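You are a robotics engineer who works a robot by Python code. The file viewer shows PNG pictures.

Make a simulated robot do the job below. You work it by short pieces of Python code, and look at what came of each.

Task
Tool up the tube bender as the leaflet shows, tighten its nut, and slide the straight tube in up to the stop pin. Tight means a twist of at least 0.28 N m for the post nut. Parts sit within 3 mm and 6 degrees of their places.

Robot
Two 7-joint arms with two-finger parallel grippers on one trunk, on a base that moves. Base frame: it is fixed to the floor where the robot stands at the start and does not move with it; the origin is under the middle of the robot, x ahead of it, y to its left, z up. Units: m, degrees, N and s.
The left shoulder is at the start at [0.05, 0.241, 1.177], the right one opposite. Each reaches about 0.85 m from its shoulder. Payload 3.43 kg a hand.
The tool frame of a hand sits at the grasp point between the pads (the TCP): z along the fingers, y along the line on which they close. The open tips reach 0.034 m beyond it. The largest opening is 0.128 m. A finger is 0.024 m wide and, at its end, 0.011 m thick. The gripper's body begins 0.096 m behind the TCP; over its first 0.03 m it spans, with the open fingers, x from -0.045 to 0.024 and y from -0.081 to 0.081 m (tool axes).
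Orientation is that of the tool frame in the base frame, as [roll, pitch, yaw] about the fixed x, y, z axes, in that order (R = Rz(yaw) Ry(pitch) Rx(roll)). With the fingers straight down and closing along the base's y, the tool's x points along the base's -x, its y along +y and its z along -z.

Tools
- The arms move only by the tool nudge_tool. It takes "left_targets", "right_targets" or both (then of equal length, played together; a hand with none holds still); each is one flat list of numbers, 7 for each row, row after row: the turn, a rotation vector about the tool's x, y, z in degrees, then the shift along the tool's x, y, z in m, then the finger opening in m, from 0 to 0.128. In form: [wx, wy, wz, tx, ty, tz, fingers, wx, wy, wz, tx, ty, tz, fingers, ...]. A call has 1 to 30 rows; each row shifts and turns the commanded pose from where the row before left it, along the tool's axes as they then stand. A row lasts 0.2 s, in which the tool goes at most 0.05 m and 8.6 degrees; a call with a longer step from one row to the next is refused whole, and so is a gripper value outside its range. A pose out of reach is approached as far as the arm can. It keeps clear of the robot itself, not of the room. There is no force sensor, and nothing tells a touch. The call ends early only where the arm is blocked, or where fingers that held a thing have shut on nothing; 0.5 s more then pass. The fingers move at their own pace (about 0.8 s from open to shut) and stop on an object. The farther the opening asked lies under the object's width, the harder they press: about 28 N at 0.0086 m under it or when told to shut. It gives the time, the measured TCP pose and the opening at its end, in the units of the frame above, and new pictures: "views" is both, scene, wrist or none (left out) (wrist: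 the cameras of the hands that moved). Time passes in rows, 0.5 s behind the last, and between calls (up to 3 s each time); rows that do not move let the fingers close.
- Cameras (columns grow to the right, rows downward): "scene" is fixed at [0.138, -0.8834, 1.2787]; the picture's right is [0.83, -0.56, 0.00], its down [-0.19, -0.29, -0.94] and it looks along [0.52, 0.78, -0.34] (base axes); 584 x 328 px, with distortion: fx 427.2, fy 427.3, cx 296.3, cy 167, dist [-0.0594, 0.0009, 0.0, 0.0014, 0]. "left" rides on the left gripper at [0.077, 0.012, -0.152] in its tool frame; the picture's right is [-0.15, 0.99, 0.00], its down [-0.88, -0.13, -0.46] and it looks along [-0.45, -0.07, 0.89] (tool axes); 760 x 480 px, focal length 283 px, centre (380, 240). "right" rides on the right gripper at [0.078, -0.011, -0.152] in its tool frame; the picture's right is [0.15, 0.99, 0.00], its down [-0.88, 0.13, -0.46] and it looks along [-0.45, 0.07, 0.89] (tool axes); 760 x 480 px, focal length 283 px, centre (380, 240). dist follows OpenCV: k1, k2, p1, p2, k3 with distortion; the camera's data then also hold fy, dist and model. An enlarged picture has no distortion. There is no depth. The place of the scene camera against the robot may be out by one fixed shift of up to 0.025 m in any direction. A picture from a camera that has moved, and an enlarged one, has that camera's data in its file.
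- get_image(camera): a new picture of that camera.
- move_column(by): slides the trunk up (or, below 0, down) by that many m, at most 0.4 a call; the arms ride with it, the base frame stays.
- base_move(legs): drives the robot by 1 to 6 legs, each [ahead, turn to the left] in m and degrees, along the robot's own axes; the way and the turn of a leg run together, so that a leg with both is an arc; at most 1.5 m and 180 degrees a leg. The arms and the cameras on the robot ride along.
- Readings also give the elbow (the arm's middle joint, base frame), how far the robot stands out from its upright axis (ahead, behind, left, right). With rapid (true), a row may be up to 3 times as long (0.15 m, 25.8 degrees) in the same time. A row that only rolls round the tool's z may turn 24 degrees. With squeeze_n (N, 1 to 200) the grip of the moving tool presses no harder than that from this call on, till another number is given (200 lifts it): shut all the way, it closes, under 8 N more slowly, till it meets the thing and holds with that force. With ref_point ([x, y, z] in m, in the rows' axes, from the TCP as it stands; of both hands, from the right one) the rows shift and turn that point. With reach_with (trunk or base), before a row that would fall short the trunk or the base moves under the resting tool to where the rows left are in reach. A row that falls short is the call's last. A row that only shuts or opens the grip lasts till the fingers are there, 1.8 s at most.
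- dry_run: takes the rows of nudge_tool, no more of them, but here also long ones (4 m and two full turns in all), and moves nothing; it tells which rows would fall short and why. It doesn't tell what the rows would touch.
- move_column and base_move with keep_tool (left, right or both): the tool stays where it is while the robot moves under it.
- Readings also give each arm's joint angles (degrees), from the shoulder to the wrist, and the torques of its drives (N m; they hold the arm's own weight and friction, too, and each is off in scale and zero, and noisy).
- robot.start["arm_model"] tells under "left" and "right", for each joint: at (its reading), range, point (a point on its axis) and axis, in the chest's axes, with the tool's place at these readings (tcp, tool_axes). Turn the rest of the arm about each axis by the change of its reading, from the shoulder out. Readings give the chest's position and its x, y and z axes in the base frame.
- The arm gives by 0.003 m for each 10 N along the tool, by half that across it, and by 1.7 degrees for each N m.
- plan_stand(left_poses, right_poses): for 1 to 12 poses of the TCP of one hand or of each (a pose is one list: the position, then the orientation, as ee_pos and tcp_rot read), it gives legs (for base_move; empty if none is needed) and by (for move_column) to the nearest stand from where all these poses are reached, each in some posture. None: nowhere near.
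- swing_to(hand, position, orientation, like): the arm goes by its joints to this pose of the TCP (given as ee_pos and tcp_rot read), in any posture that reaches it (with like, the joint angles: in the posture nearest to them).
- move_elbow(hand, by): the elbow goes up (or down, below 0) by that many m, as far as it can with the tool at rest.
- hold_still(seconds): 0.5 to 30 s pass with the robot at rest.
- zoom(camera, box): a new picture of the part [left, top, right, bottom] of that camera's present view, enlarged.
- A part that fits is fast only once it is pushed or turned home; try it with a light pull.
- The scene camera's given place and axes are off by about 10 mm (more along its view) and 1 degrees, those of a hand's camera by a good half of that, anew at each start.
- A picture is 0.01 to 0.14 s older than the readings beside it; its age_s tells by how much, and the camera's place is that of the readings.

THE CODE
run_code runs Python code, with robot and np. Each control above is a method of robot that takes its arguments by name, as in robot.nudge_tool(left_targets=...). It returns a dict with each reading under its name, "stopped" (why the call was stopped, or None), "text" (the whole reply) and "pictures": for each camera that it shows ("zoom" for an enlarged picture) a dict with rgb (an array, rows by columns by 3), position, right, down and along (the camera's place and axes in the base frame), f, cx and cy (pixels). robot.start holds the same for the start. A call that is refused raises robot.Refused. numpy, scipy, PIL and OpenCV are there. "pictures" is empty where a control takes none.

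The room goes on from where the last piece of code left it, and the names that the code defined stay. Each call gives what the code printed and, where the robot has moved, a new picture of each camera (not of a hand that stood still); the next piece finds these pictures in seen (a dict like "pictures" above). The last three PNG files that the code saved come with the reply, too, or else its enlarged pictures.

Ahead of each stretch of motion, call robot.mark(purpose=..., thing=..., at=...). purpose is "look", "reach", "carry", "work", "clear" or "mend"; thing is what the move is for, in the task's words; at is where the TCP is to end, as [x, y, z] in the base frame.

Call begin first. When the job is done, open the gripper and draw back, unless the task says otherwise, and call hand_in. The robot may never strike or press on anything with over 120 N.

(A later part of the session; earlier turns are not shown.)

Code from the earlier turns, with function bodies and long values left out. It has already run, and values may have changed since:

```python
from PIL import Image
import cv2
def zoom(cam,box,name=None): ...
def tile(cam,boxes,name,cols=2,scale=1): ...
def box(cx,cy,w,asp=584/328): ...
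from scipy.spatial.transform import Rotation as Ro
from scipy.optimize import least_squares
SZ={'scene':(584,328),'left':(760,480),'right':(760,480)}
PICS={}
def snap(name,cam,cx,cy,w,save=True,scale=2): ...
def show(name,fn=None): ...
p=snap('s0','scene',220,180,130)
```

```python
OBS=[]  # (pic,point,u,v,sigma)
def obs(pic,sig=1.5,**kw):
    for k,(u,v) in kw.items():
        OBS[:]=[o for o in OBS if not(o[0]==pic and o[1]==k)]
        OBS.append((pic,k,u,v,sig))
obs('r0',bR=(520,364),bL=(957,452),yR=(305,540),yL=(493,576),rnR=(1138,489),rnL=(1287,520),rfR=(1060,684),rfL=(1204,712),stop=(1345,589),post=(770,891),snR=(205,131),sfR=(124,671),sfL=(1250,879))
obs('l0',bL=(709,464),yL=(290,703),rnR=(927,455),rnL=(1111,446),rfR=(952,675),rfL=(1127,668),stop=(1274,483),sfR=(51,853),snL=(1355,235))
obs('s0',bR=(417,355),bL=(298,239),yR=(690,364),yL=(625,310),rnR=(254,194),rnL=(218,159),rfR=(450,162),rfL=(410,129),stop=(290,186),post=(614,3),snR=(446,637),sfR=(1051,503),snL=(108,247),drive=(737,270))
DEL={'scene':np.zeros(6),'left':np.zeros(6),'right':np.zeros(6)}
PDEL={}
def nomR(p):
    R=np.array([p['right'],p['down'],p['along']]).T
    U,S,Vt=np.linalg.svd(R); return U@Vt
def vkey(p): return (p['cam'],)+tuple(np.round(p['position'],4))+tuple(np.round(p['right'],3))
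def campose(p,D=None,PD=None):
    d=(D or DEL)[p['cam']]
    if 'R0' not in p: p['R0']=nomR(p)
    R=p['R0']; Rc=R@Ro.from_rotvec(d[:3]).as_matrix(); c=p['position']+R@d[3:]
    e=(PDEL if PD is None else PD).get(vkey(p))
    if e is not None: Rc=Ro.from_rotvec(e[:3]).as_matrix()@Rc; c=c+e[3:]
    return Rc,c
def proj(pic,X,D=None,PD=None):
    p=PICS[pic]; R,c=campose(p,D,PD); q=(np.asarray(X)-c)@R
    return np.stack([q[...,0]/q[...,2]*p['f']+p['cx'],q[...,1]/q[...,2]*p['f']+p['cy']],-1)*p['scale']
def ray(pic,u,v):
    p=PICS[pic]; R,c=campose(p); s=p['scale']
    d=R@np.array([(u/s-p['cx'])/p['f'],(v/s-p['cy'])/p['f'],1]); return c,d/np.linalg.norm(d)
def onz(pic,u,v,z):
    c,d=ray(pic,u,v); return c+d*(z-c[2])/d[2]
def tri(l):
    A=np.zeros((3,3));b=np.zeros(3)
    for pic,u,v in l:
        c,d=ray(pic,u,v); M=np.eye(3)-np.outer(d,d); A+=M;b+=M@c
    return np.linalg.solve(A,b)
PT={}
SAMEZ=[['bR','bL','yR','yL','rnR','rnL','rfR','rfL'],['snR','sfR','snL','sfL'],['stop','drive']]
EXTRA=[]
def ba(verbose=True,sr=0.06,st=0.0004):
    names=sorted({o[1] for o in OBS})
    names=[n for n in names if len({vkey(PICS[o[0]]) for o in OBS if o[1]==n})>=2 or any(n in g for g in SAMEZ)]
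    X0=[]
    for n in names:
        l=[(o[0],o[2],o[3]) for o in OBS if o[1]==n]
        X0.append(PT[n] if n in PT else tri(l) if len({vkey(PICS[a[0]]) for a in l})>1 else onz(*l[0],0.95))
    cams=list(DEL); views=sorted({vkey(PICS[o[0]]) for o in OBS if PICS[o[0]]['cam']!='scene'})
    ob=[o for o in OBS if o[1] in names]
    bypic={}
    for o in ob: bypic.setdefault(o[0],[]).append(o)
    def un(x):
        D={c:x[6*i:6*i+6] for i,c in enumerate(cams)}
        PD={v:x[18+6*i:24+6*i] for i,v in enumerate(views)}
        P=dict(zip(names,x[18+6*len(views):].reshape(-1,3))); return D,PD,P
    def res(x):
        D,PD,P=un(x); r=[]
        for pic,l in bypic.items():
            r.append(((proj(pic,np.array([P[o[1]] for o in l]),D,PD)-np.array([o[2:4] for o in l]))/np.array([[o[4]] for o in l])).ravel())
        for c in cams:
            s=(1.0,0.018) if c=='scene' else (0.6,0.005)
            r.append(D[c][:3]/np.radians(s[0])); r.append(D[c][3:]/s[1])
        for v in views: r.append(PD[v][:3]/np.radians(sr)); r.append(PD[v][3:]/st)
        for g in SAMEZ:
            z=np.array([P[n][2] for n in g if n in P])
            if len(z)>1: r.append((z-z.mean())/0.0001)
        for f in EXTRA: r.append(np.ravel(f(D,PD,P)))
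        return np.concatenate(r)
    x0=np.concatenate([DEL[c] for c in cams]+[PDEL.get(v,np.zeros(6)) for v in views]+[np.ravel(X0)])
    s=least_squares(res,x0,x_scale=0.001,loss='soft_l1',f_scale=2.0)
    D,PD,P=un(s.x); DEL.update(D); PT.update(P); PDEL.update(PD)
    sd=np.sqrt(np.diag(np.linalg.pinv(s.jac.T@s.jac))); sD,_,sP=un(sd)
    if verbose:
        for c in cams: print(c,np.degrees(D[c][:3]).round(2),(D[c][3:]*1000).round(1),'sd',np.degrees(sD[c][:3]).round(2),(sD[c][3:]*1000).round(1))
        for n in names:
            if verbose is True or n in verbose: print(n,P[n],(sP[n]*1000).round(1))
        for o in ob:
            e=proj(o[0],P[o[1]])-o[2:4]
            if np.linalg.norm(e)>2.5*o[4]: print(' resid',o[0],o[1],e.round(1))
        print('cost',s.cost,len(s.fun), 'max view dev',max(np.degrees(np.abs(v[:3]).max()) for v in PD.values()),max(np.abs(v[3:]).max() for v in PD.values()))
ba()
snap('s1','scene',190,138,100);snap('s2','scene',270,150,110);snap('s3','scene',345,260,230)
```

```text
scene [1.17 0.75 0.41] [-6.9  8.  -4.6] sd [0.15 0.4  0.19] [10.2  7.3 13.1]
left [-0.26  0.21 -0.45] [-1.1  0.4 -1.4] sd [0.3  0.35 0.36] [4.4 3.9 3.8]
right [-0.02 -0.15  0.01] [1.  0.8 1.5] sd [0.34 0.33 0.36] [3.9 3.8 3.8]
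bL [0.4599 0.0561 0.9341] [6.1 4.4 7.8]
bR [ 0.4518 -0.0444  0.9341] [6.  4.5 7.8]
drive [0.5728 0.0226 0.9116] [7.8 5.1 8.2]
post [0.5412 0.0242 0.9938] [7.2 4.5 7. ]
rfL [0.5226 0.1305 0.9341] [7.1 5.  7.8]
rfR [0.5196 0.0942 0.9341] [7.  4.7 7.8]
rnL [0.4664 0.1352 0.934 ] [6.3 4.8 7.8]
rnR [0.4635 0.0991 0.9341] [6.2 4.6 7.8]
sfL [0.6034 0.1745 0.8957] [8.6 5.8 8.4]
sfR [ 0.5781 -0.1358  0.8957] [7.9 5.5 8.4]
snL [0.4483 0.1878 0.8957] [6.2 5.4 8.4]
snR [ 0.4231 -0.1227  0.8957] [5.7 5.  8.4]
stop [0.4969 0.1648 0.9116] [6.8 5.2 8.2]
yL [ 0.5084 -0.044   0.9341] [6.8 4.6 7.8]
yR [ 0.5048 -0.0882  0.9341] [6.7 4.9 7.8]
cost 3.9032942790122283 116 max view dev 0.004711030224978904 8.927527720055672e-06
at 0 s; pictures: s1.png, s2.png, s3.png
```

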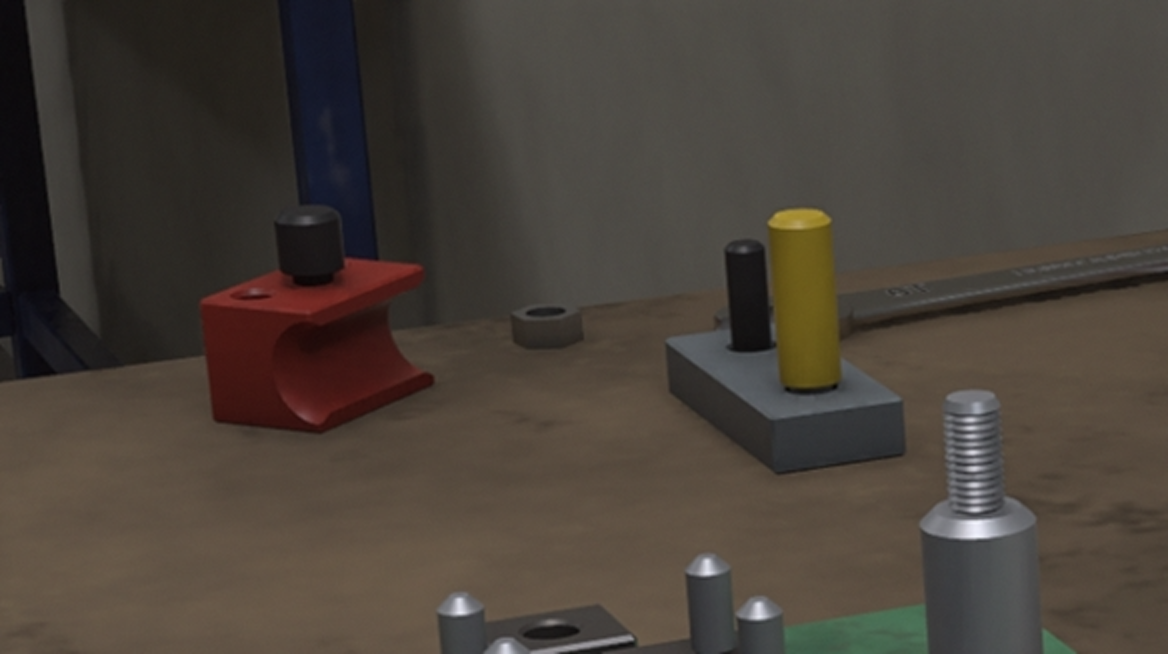

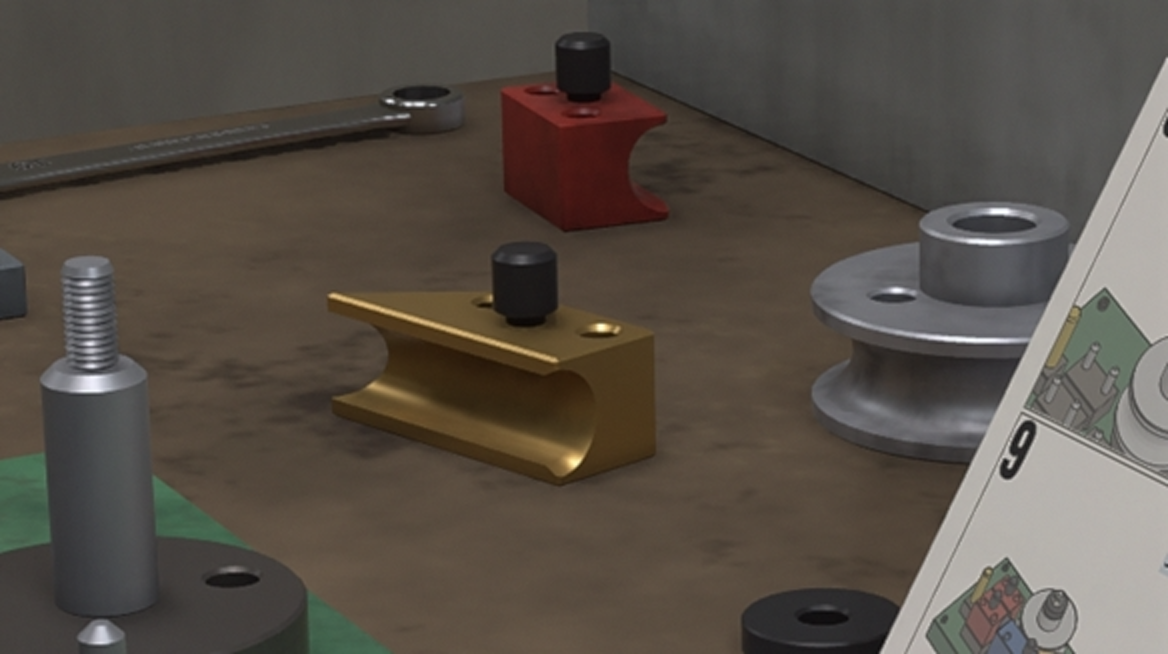

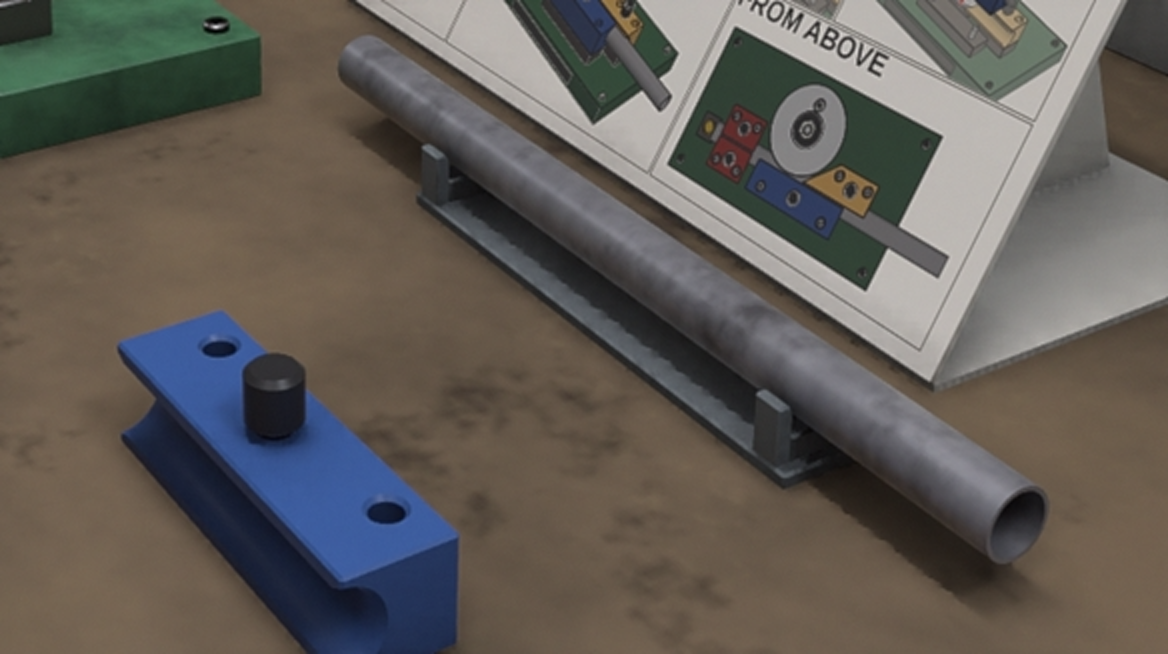

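```python
def zat(pic,u,v,xy):
    c,d=ray(pic,u,v); t=((np.array(xy[:2])-c[:2])@d[:2])/(d[:2]@d[:2]); return c+t*d
a=tri([('s0',1130,527),('r0',66,696),('l0',0,889)]);print('corner top',a, zat('s0',1131,632,a))
ZT=zat('s0',1131,632,a)[2]
def q(n,pic,u,v,z): 
    X=onz(pic,u,v,z); print(n,X); return X
q('nut','s1',547,339,ZT)
h=q('holder','s1',779,472,ZT); hz=zat('s1',775,420,h)[2]; print(hz)
y=q('ypin','s1',812,386,hz); print(zat('s1',800,214,y))
b=q('bpin','s1',751,346,hz); print(zat('s1',745,243,b))
for uv in [(215,420),(322,431),(433,383)]: r=q('red1','s1',*uv,ZT)
print(zat('s1',423,266,r))
for uv in [(505,191),(566,230),(668,217)]: q('red2','s2',*uv,ZT)
for uv in [(333,411),(560,485),(655,455)]: q('yel','s2',*uv,ZT)
q('ring','s2',423,122,ZT);q('open','s1',790,330,ZT)
f=q('former top','s2',993,218,ZT+0.06);q('former hole','s2',893,295,ZT+0.04)
q('washer','s2',822,614,ZT+0.008)
q('blue','s3',219,346,ZT+.038);q('blue','s3',387,510,ZT+.038)
q('tube','s3',1018,523,ZT+.028);q('tube','s3',362,58,ZT+.028)
q('leaf','s3',935,388,ZT);q('leaf','s3',350,0,ZT)
q('wall','s2',610,72,ZT);q('wall','s2',920,208,ZT);q('edge','s1',0,381,ZT)
```

```text
corner top [ 0.5905 -0.1527  0.8927] [ 0.5906 -0.1527  0.8635]
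nut [0.6522 0.5874 0.8635]
holder [0.6535 0.4073 0.8635]
0.8791949165501423
ypin [0.677  0.435  0.8792]
[0.6771 0.4349 0.9313]
bpin [0.6801 0.4875 0.8792]
[0.6806 0.4873 0.9113]
red1 [0.5364 0.5555 0.8635]
red1 [0.5589 0.5254 0.8635]
red1 [0.6045 0.5578 0.8635]
[0.6049 0.5577 0.9006]
red2 [0.8933 0.4473 0.8635]
red2 [0.8844 0.391  0.8635]
red2 [0.9217 0.3853 0.8635]
yel [0.7234 0.2576 0.8635]
yel [0.7434 0.1598 0.8635]
yel [0.7798 0.1673 0.8635]
ring [0.9184 0.5506 0.8635]
open [0.72   0.5532 0.8635]
former top [0.8827 0.1434 0.9235]
former hole [0.8519 0.1505 0.9035]
washer [0.7333 0.0123 0.8715]
blue [ 0.4346 -0.3724  0.9015]
blue [ 0.4288 -0.4729  0.9015]
tube [ 0.5829 -0.5706  0.8915]
tube [ 0.6144 -0.1975  0.8915]
leaf [ 0.6538 -0.4827  0.8635]
leaf [ 0.6853 -0.0868  0.8635]
wall [1.0169 0.5784 0.8635]
wall [0.9993 0.3452 0.8635]
edge [0.4955 0.637  0.8635]
at 0 s; pictures: none, as the robot has not moved
```

```python
for c in SZ:
    snap(c[0]+'F',c,SZ[c][0]/2,SZ[c][1]/2,SZ[c][0],save=(c=='scene'))
for uv in [(0,66),(380,158),(722,238)]: q('edge r','rF',uv[0]*2,uv[1]*2,ZT)
for uv in [(0,215),(661,184),(637,252)]: q('edge l','lF',uv[0]*2,uv[1]*2,ZT)
q('caster','rF',356*2,64*2,0.04);q('caster','rF',450*2,79*2,0.04)
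snap('s4','scene',100,220,380)
snap('l1','left',240,110,480)
```

```text
edge r [ 0.2697 -0.6128  0.8635]
edge r [ 0.32   -0.0356  0.8635]
edge r [0.3739 0.6426 0.8635]
edge l [ 0.2696 -0.5223  0.8635]
edge l [0.3716 0.6426 0.8635]
edge l [0.5061 0.6391 0.8635]
caster [ 0.1334 -0.1601  0.04  ]
caster [0.1298 0.2211 0.04  ]
at 0 s; pictures: sF.png, s4.png, l1.png
```

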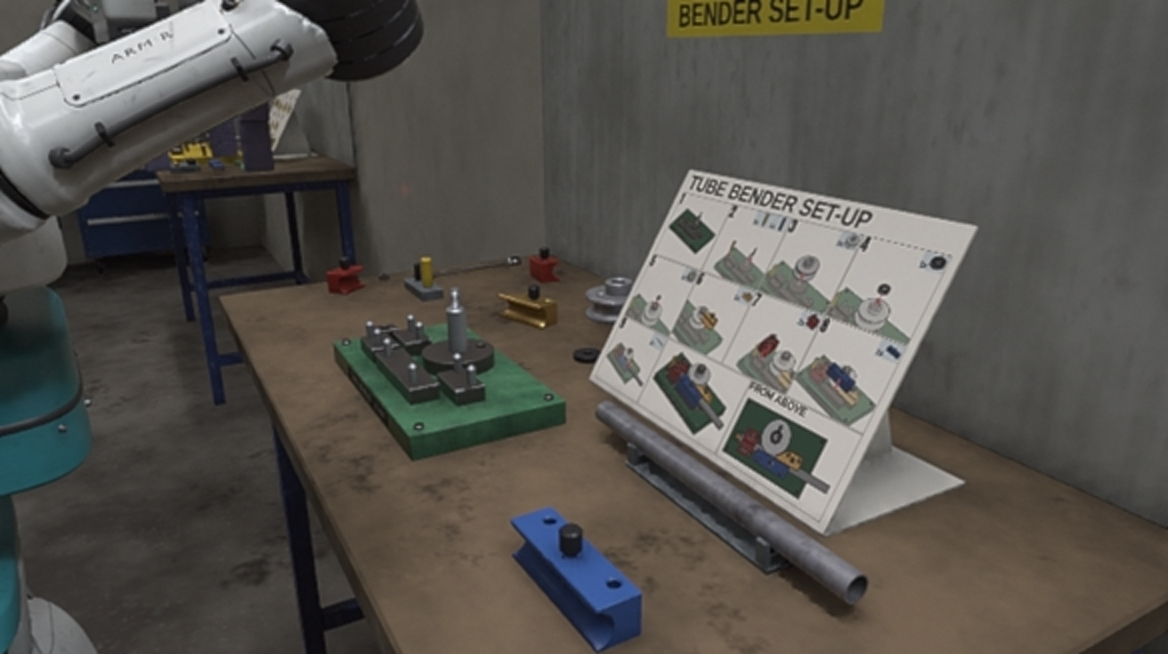

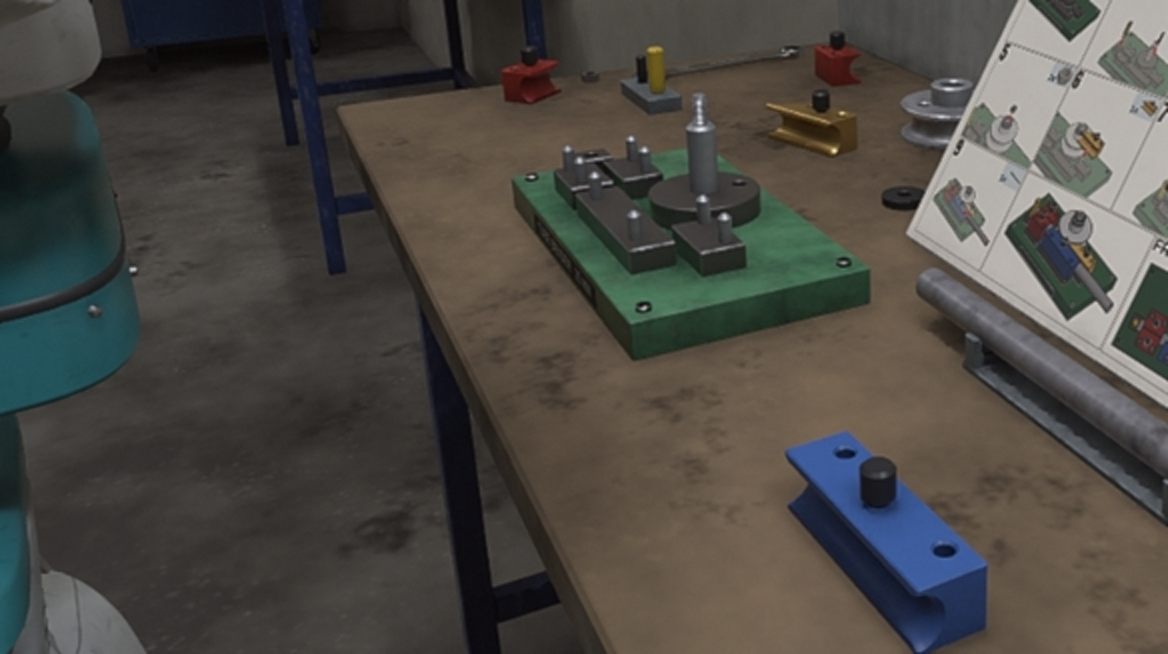

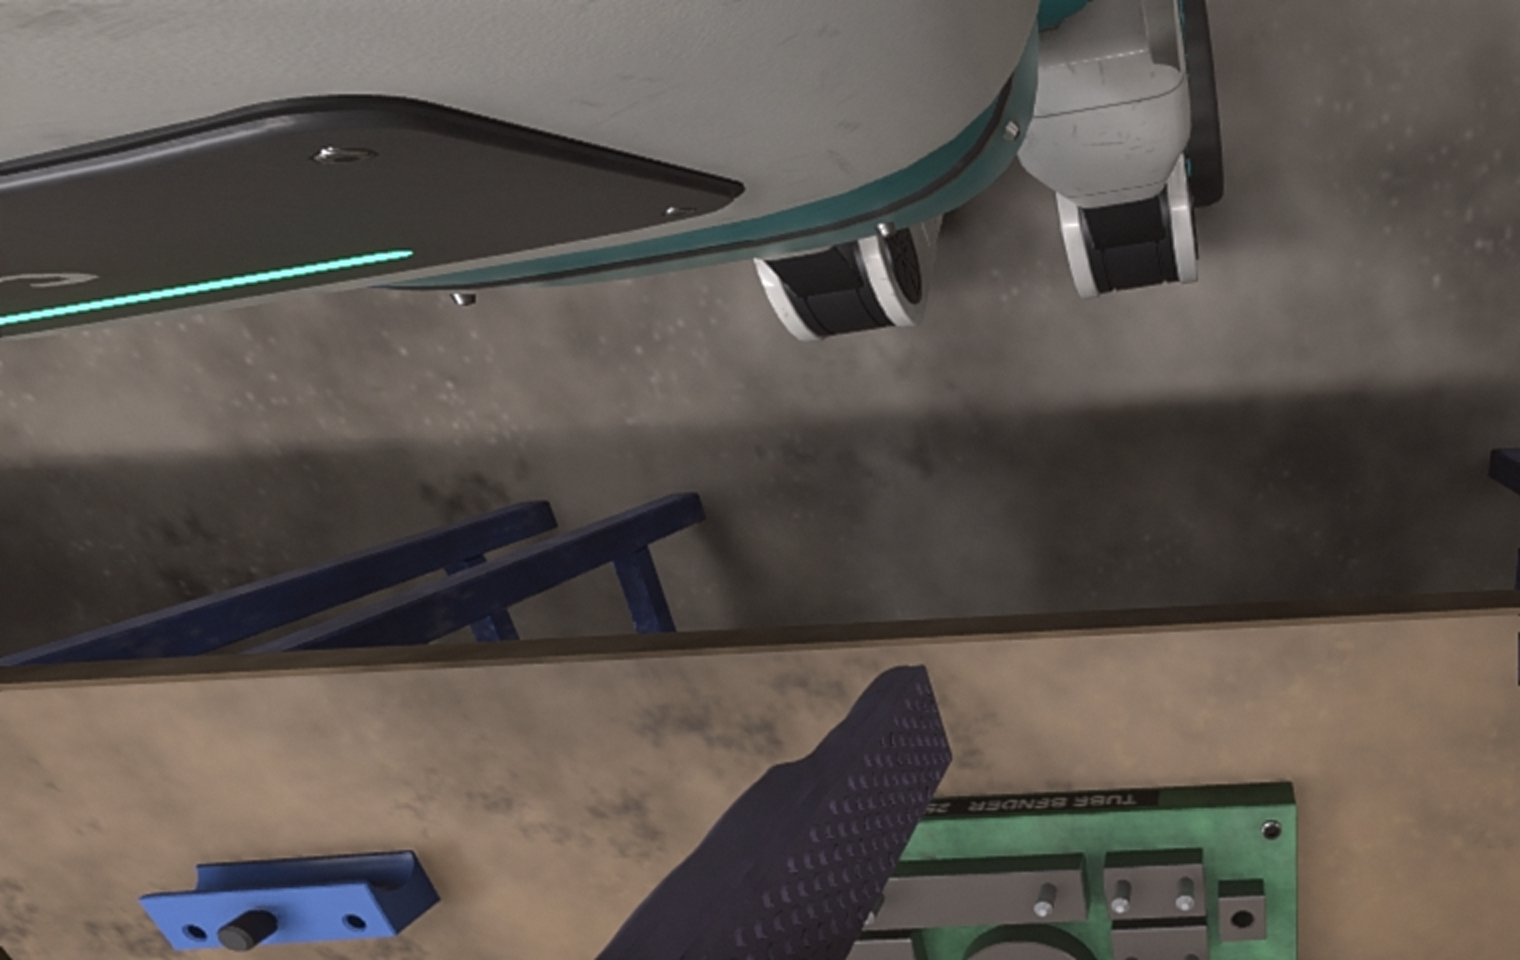

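```python
for a in [(884,229),(463,297)]:
    X=tri([('s4',133,270),('l1',*a)]); print(X,proj('s4',X),proj('l1',X))
q('leg','l1',690,495,0);q('leg','l1',540,503,0);q('leg','lF',474*2,143*2,0);q('caster','l1',860,330,0.04)
AM=robot.start['arm_model']
def fk(h,qd):
    m=AM[h]; R=np.eye(3); t=np.zeros(3); pts=[];axs=[]
    for i in range(7):
        p=np.array(m['point'][i]); a=np.array(m['axis'][i]); a=a/np.linalg.norm(a)
        pts.append(R@p+t); axs.append(R@a)
        th=np.radians(qd[i]-m['at'][i]); K=np.array([[0,-a[2],a[1]],[a[2],0,-a[0]],[-a[1],a[0],0]])
        Ri=np.eye(3)+np.sin(th)*K+(1-np.cos(th))*K@K
        t=R@(p-Ri@p)+t; R=R@Ri
    return R@np.array(m['tcp'])+t, R@np.array(m['tool_axes']).T, np.array(pts),np.array(axs)
p,R,pts,axs=fk('left',AM['left']['at']); print(np.linalg.norm(pts[3]-pts[1]),np.linalg.norm(pts[5]-pts[3]),np.linalg.norm(p-pts[5]))
for P in [[0.677,0.435,0.93],[0.652,0.587,0.90],[0.883,0.143,0.94],[0.905,0.415,0.94],[0.82,0.55,0.90]]:
    print(P,robot.plan_stand(left_poses=[P+[180,0,180],[0.54,0.024,1.06,180,0,180]])['text'])
snap('lf1','left',285,235,126.67);snap('lf2','left',495,205,126.67)
```

```text
[0.1326 0.0646 0.9271] [127.8703 270.6089] [886.1558 237.6639]
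[ 0.1343 -0.0756  0.9779] [132.7405 270.0338] [463.1919 297.4015]
leg [ 0.3241 -0.5937  0.    ]
leg [ 0.3051 -0.8165  0.    ]
leg [0.4256 0.5772 0.    ]
caster [ 0.1487 -0.2659  0.04  ]
0.31056152369538637 0.3006117096854346 0.23600105931965643
[0.677, 0.435, 0.93] legs: [[0.0, 26.6], [0.1677, 0.0], [0.0, -26.6]]
by: 0.0
[0.652, 0.587, 0.9] legs: [[0.0, 26.6], [0.1677, 0.0], [0.0, -41.6]]
by: 0.0
[0.883, 0.143, 0.94] legs: [[0.0, 56.3], [0.2704, 0.0], [0.0, -146.3]]
by: -0.1
[0.905, 0.415, 0.94] legs: [[0.0, 68.2], [0.4039, 0.0], [0.0, -158.2]]
by: 0.0
[0.82, 0.55, 0.9] legs: [[0.0, 56.3], [0.2704, 0.0], [0.0, -86.3]]
by: 0.0
at 0 s; pictures: scene, lf1.png, lf2.png
```

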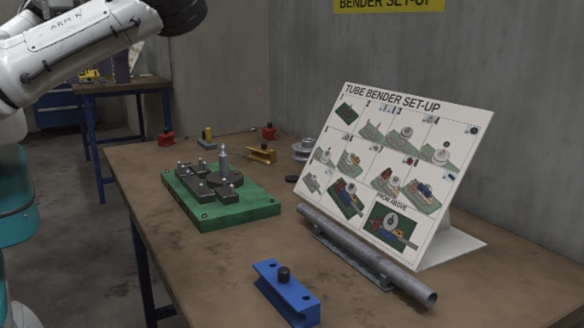

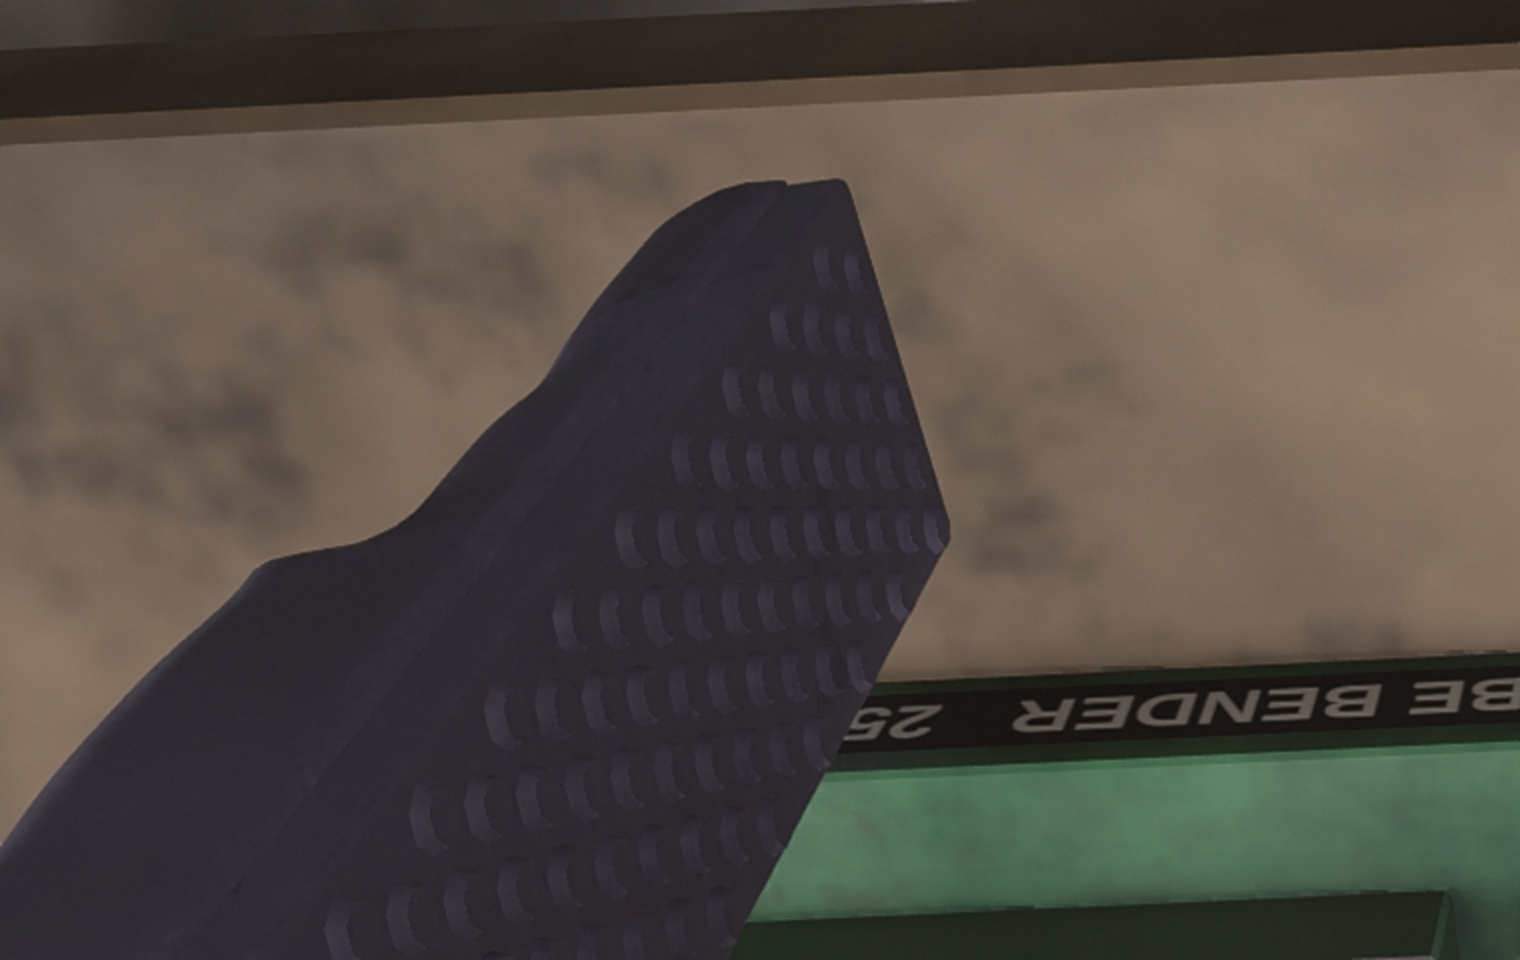

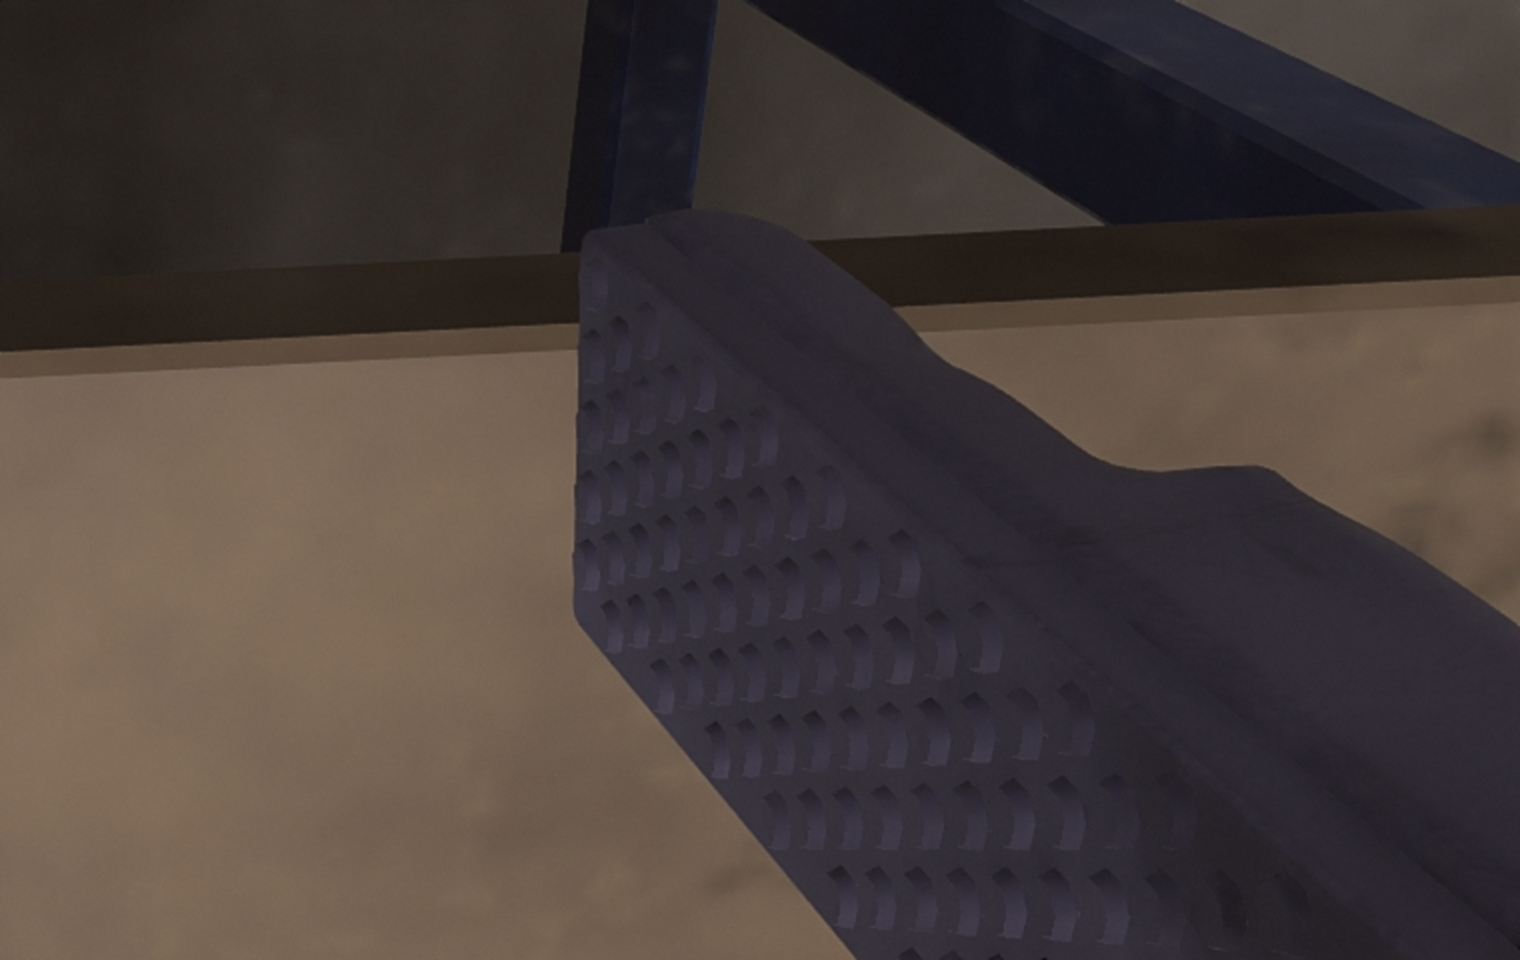

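```python
snap('rf1','right',275,210,126.67);snap('rf2','right',485,235,126.67)
# trunk outline
for uv in [(1038,60),(1020,150),(960,205),(860,238),(550,286)]: q('teal','l1',*uv,0.95)
for uv in [(0,412),(100,383),(138,330),(27,550),(45,570)]:
    c,d=ray('s4',*uv); print(uv,[ (c+d*(y-c[1])/d[1]).round(3) for y in(-0.13,-0.07)])
print(robot.dry_run(left_targets=[0,0,0,-0.2,0,0.2,0.128]))
```

```text
teal [0.0902 0.1396 0.95  ]
teal [0.1148 0.1274 0.95  ]
teal [0.1283 0.1016 0.95  ]
teal [0.1334 0.0617 0.95  ]
teal [ 0.1325 -0.061   0.95  ]
(0, 412) [array([ 0.062, -0.13 ,  0.934]), array([ 0.057, -0.07 ,  0.907])]
(100, 383) [array([ 0.108, -0.13 ,  0.937]), array([ 0.106, -0.07 ,  0.91 ])]
(138, 330) [array([ 0.13 , -0.13 ,  0.963]), array([ 0.13 , -0.07 ,  0.938])]
(27, 550) [array([ 0.058, -0.13 ,  0.85 ]), array([ 0.052, -0.07 ,  0.817])]
(45, 570) [array([ 0.063, -0.13 ,  0.835]), array([ 0.058, -0.07 ,  0.8  ])]
{'stopped': None, 'text': 'every row is in reach', 'every row is in reach': '', 'pictures': {}}
at 0 s; pictures: scene, rf1.png, rf2.png
```

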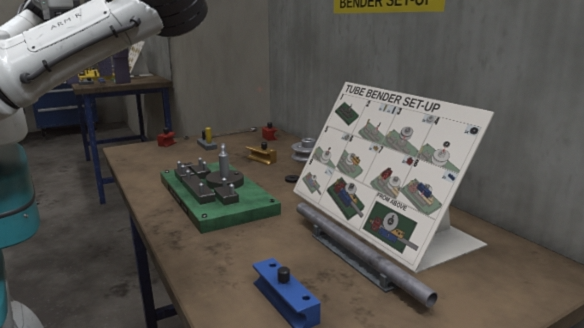

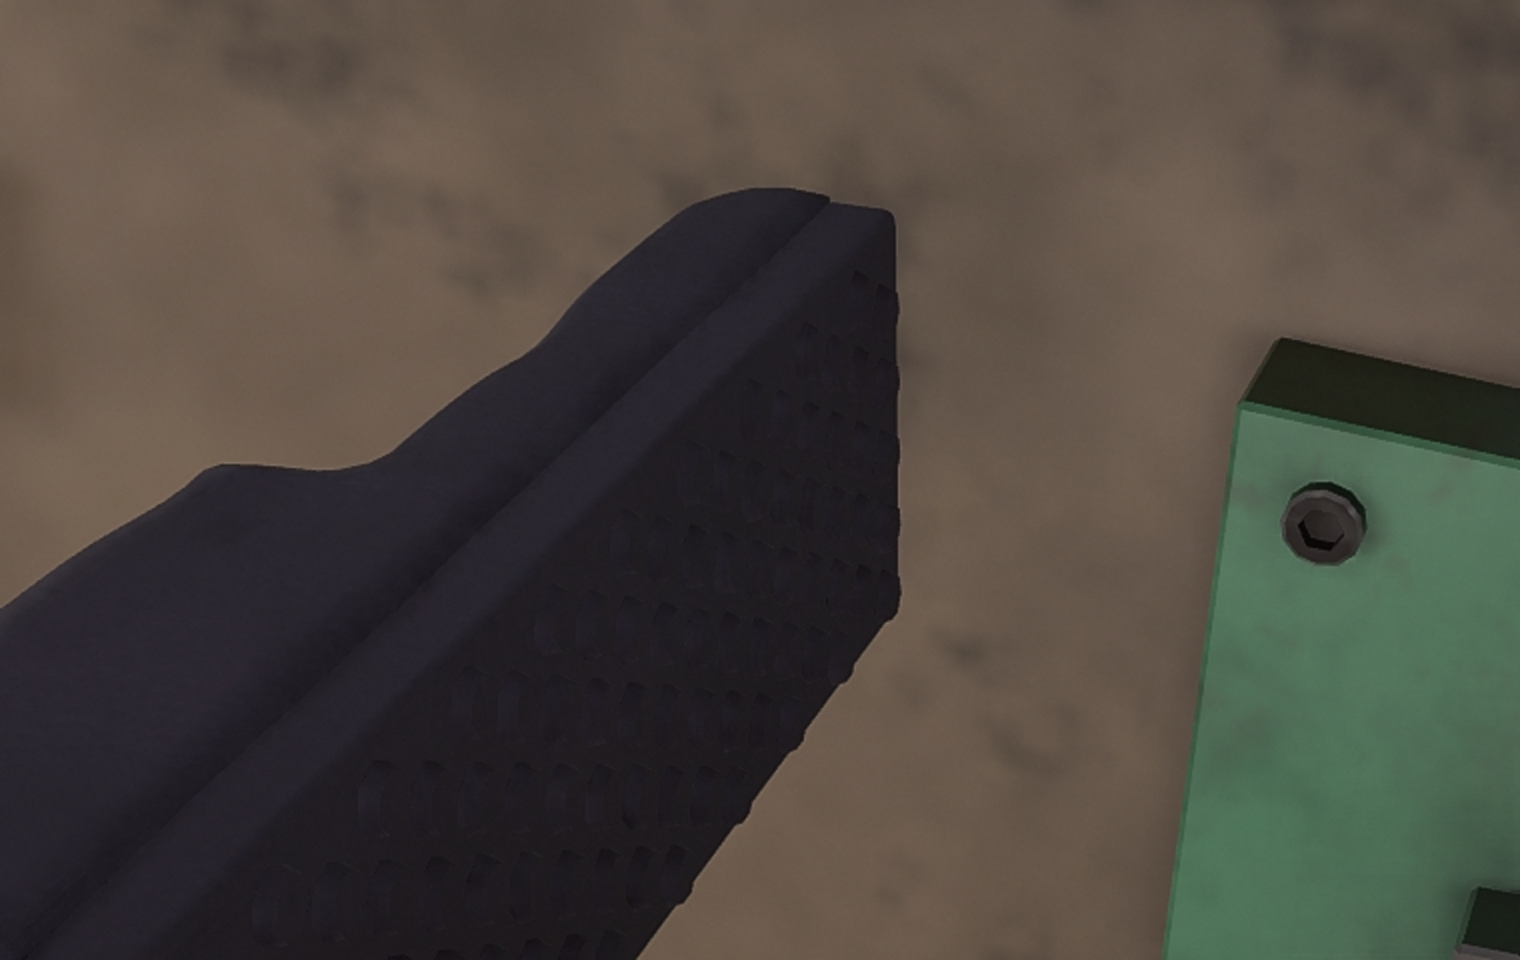

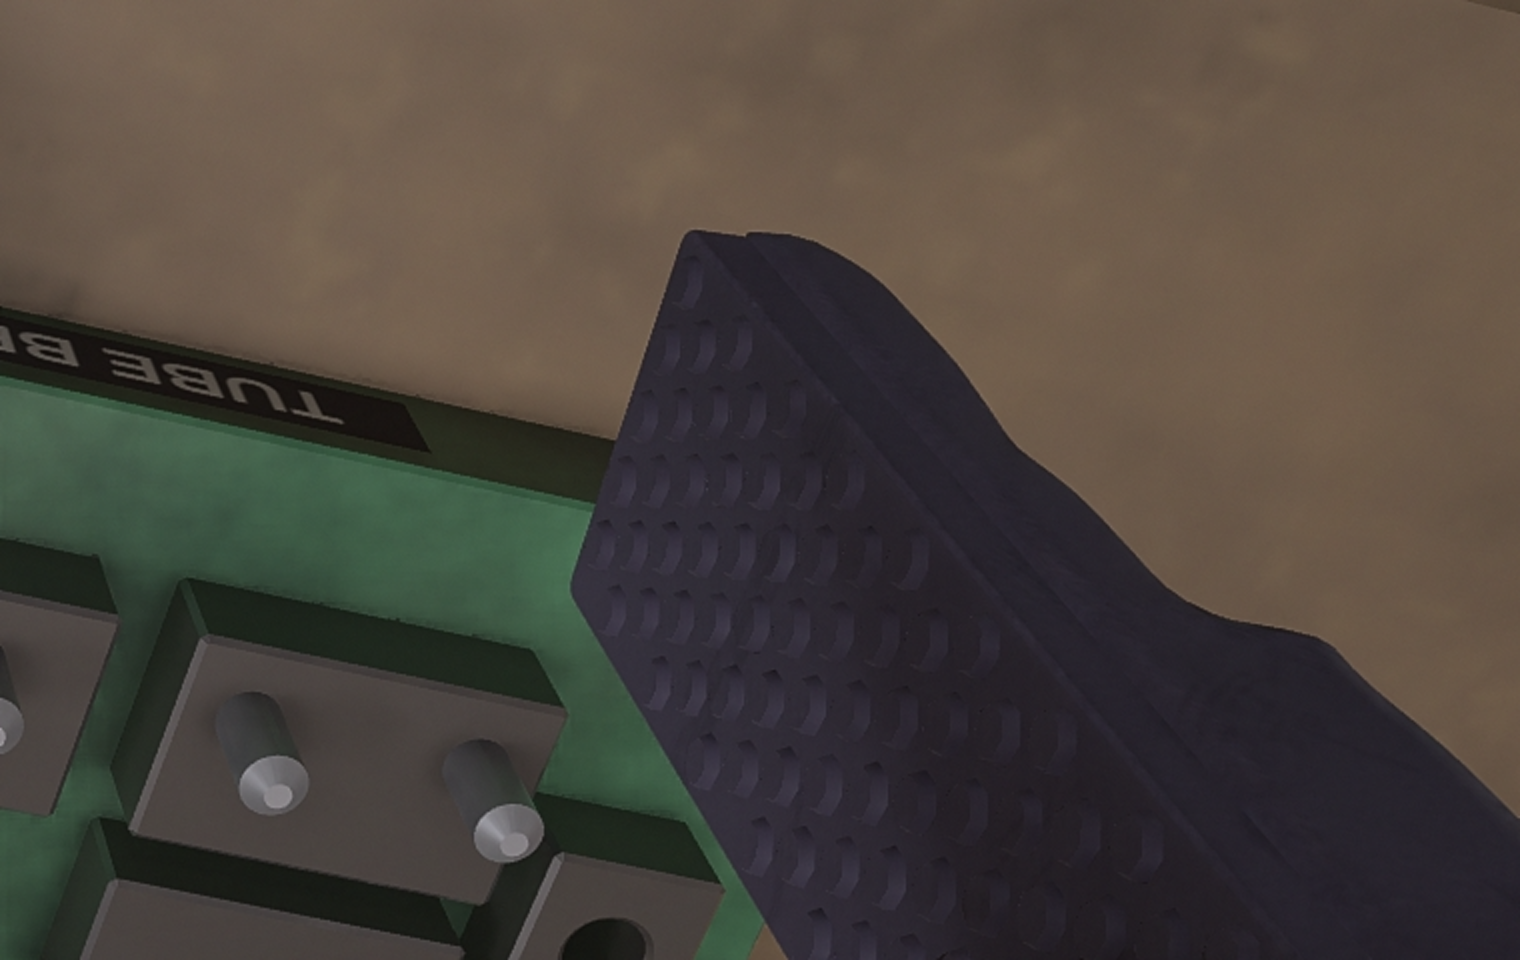

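```python
def Rof(r,h): return Ro.from_euler('xyz',r[h+'_tcp_rot'],degrees=True).as_matrix()
TC={'left':[],'right':[]}
def addTC(r):
    for h in TC:
        if h in r['pictures']:
            p=r['pictures'][h]; R=Rof(r,h)
            TC[h].append((R.T@nomR(p),R.T@(p['position']-np.array(r[h+'_ee_pos']))))
addTC(robot.start)
def tc(h): return Ro.from_matrix([a[0] for a in TC[h]]).mean().as_matrix(),np.mean([a[1] for a in TC[h]],0)
TCM={h:tc(h) for h in TC}
def camtool(h,D=None):
    R,t=TCM[h]; d=(D or DEL)[h]; return R@Ro.from_rotvec(d[:3]).as_matrix(),t+R@d[3:]
def projT(pic,X,D=None):
    p=PICS[pic]; R,c=camtool(p['cam'],D); q=(np.asarray(X)-c)@R
    return np.stack([q[...,0]/q[...,2]*p['f']+p['cx'],q[...,1]/q[...,2]*p['f']+p['cy']],-1)*p['scale']
def onzT(pic,u,v,z):
    p=PICS[pic]; R,c=camtool(p['cam']); s=p['scale']
    d=R@np.array([(u/s-p['cx'])/p['f'],(v/s-p['cy'])/p['f'],1]); return c+d*(z-c[2])/d[2]
FING=[('lf1',848,178,1,-1),('lf1',952,537,-1,-1),('lf2',583,233,1,1),('lf2',573,617,-1,1),('rf1',894,210,1,-1),('rf1',899,605,-1,-1),('rf2',686,229,1,1),('rf2',568,590,-1,1)]
for f in FING: print(f,onzT(*f[:3],0.034))
robot.mark(purpose='reach',thing='stop pin',at=[0.677,0.435,0.94])
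r=robot.base_move(legs=[[0.17,-12]]); print(r['text']); LAST=r
```

```text
('lf1', 848, 178, 1, -1) [ 0.0142 -0.0609  0.034 ]
('lf1', 952, 537, -1, -1) [-0.0101 -0.0611  0.034 ]
('lf2', 583, 233, 1, 1) [0.0144 0.0716 0.034 ]
('lf2', 573, 617, -1, 1) [-0.0094  0.0715  0.034 ]
('rf1', 894, 210, 1, -1) [ 0.0124 -0.0644  0.034 ]
('rf1', 899, 605, -1, -1) [-0.012  -0.0643  0.034 ]
('rf2', 686, 229, 1, 1) [0.0127 0.07   0.034 ]
('rf2', 568, 590, -1, 1) [-0.0116  0.0701  0.034 ]
time_s: 1.9
left_ee_pos: [0.4479, 0.1036, 1.1842]
left_tcp_rot: [-179.8, 0.0, 168.1]
left_finger_gap: 0.128
left_joint angles: [119.4, 46.1, -65.8, 124.4, -44.4, 111.4, -87.8]
left_joint torques: [8.31, -1.19, 3.61, -4.02, 0.09, 0.11, 0.01]
left_elbow: [0.503, 0.3741, 1.2974]
right_ee_pos: [0.4544, -0.1196, 1.2019]
right_tcp_rot: [180.0, 0.0, 167.9]
right_finger_gap: 0.128
right_joint angles: [112.5, 15.3, -62.8, 101.8, -59.0, 115.2, -81.0]
right_joint torques: [10.23, 0.99, 5.3, -3.32, 0.01, 0.06, 0.04]
right_elbow: [0.4206, -0.382, 1.3017]
trunk travel left (down, up): [-0.348, 0.053]
robot x, y, heading: [0.171, -0.0199, -12.3]
stands out: [0.391, 0.28, 0.52, 0.368]
chest position: [0.167, -0.0168, 1.1779]
chest axes: [[0.9778, -0.2097, 0.0003], [0.2097, 0.9778, 0.0], [-0.0003, 0.0001, 1.0]]
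at 2 s; pictures: scene, right, left
```

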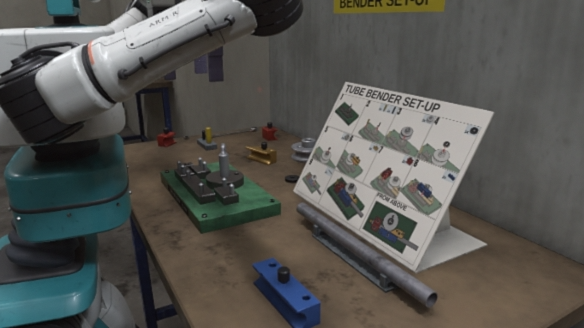

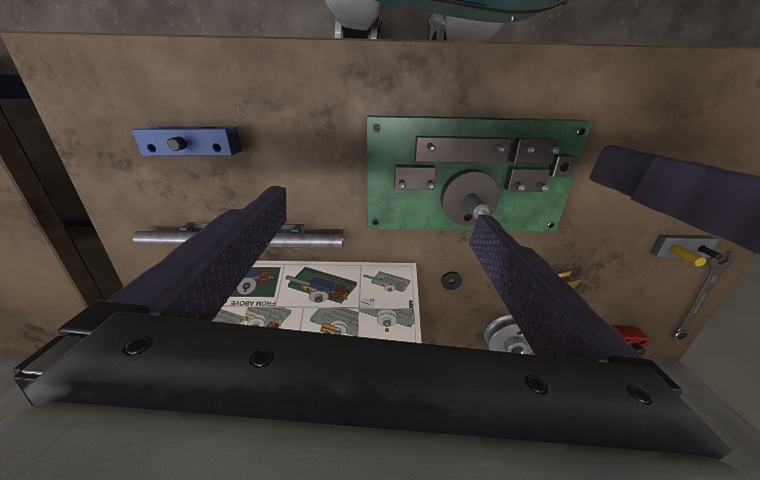

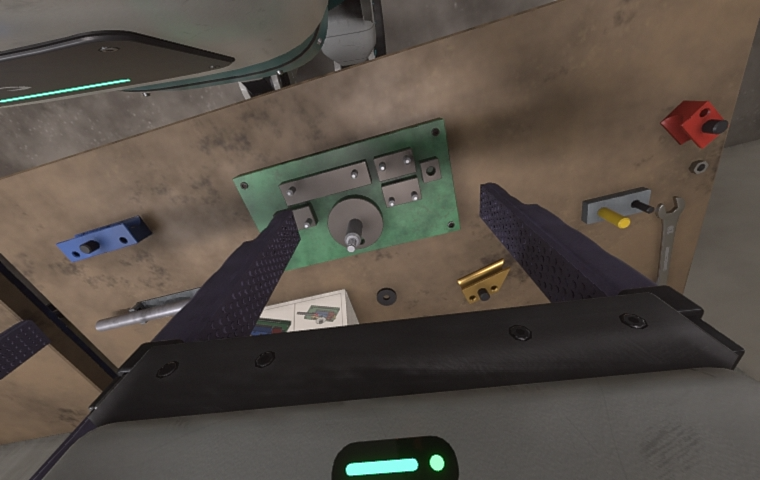

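```python
for h in TC:
    p=seen[h]; R=Rof(LAST,h); TC[h].append((R.T@nomR(p),R.T@(p['position']-np.array(LAST[h+'_ee_pos'])))); print([a[1] for a in TC[h]])
snap('l2','left',345,195,250);snap('r2','right',478,175,240);snap('l3','left',655,185,280)
snap('r3','right',665,290,200,save=False);snap('r4','right',500,305,180,save=False);snap('l4','left',440,285,170,save=False)
snap('r5','right',190,145,130,save=False);snap('r6','right',240,235,240,save=False);snap('l5','left',125,275,200,save=False)
snap('r7','right',320,300,220,save=False)
```

```text
[array([ 0.0783,  0.0126, -0.1539]), array([ 0.0777,  0.0114, -0.1517])]
[array([ 0.0782, -0.0104, -0.1531]), array([ 0.0777, -0.0104, -0.1534])]
at 2 s; pictures: l2.png, r2.png, l3.png
```

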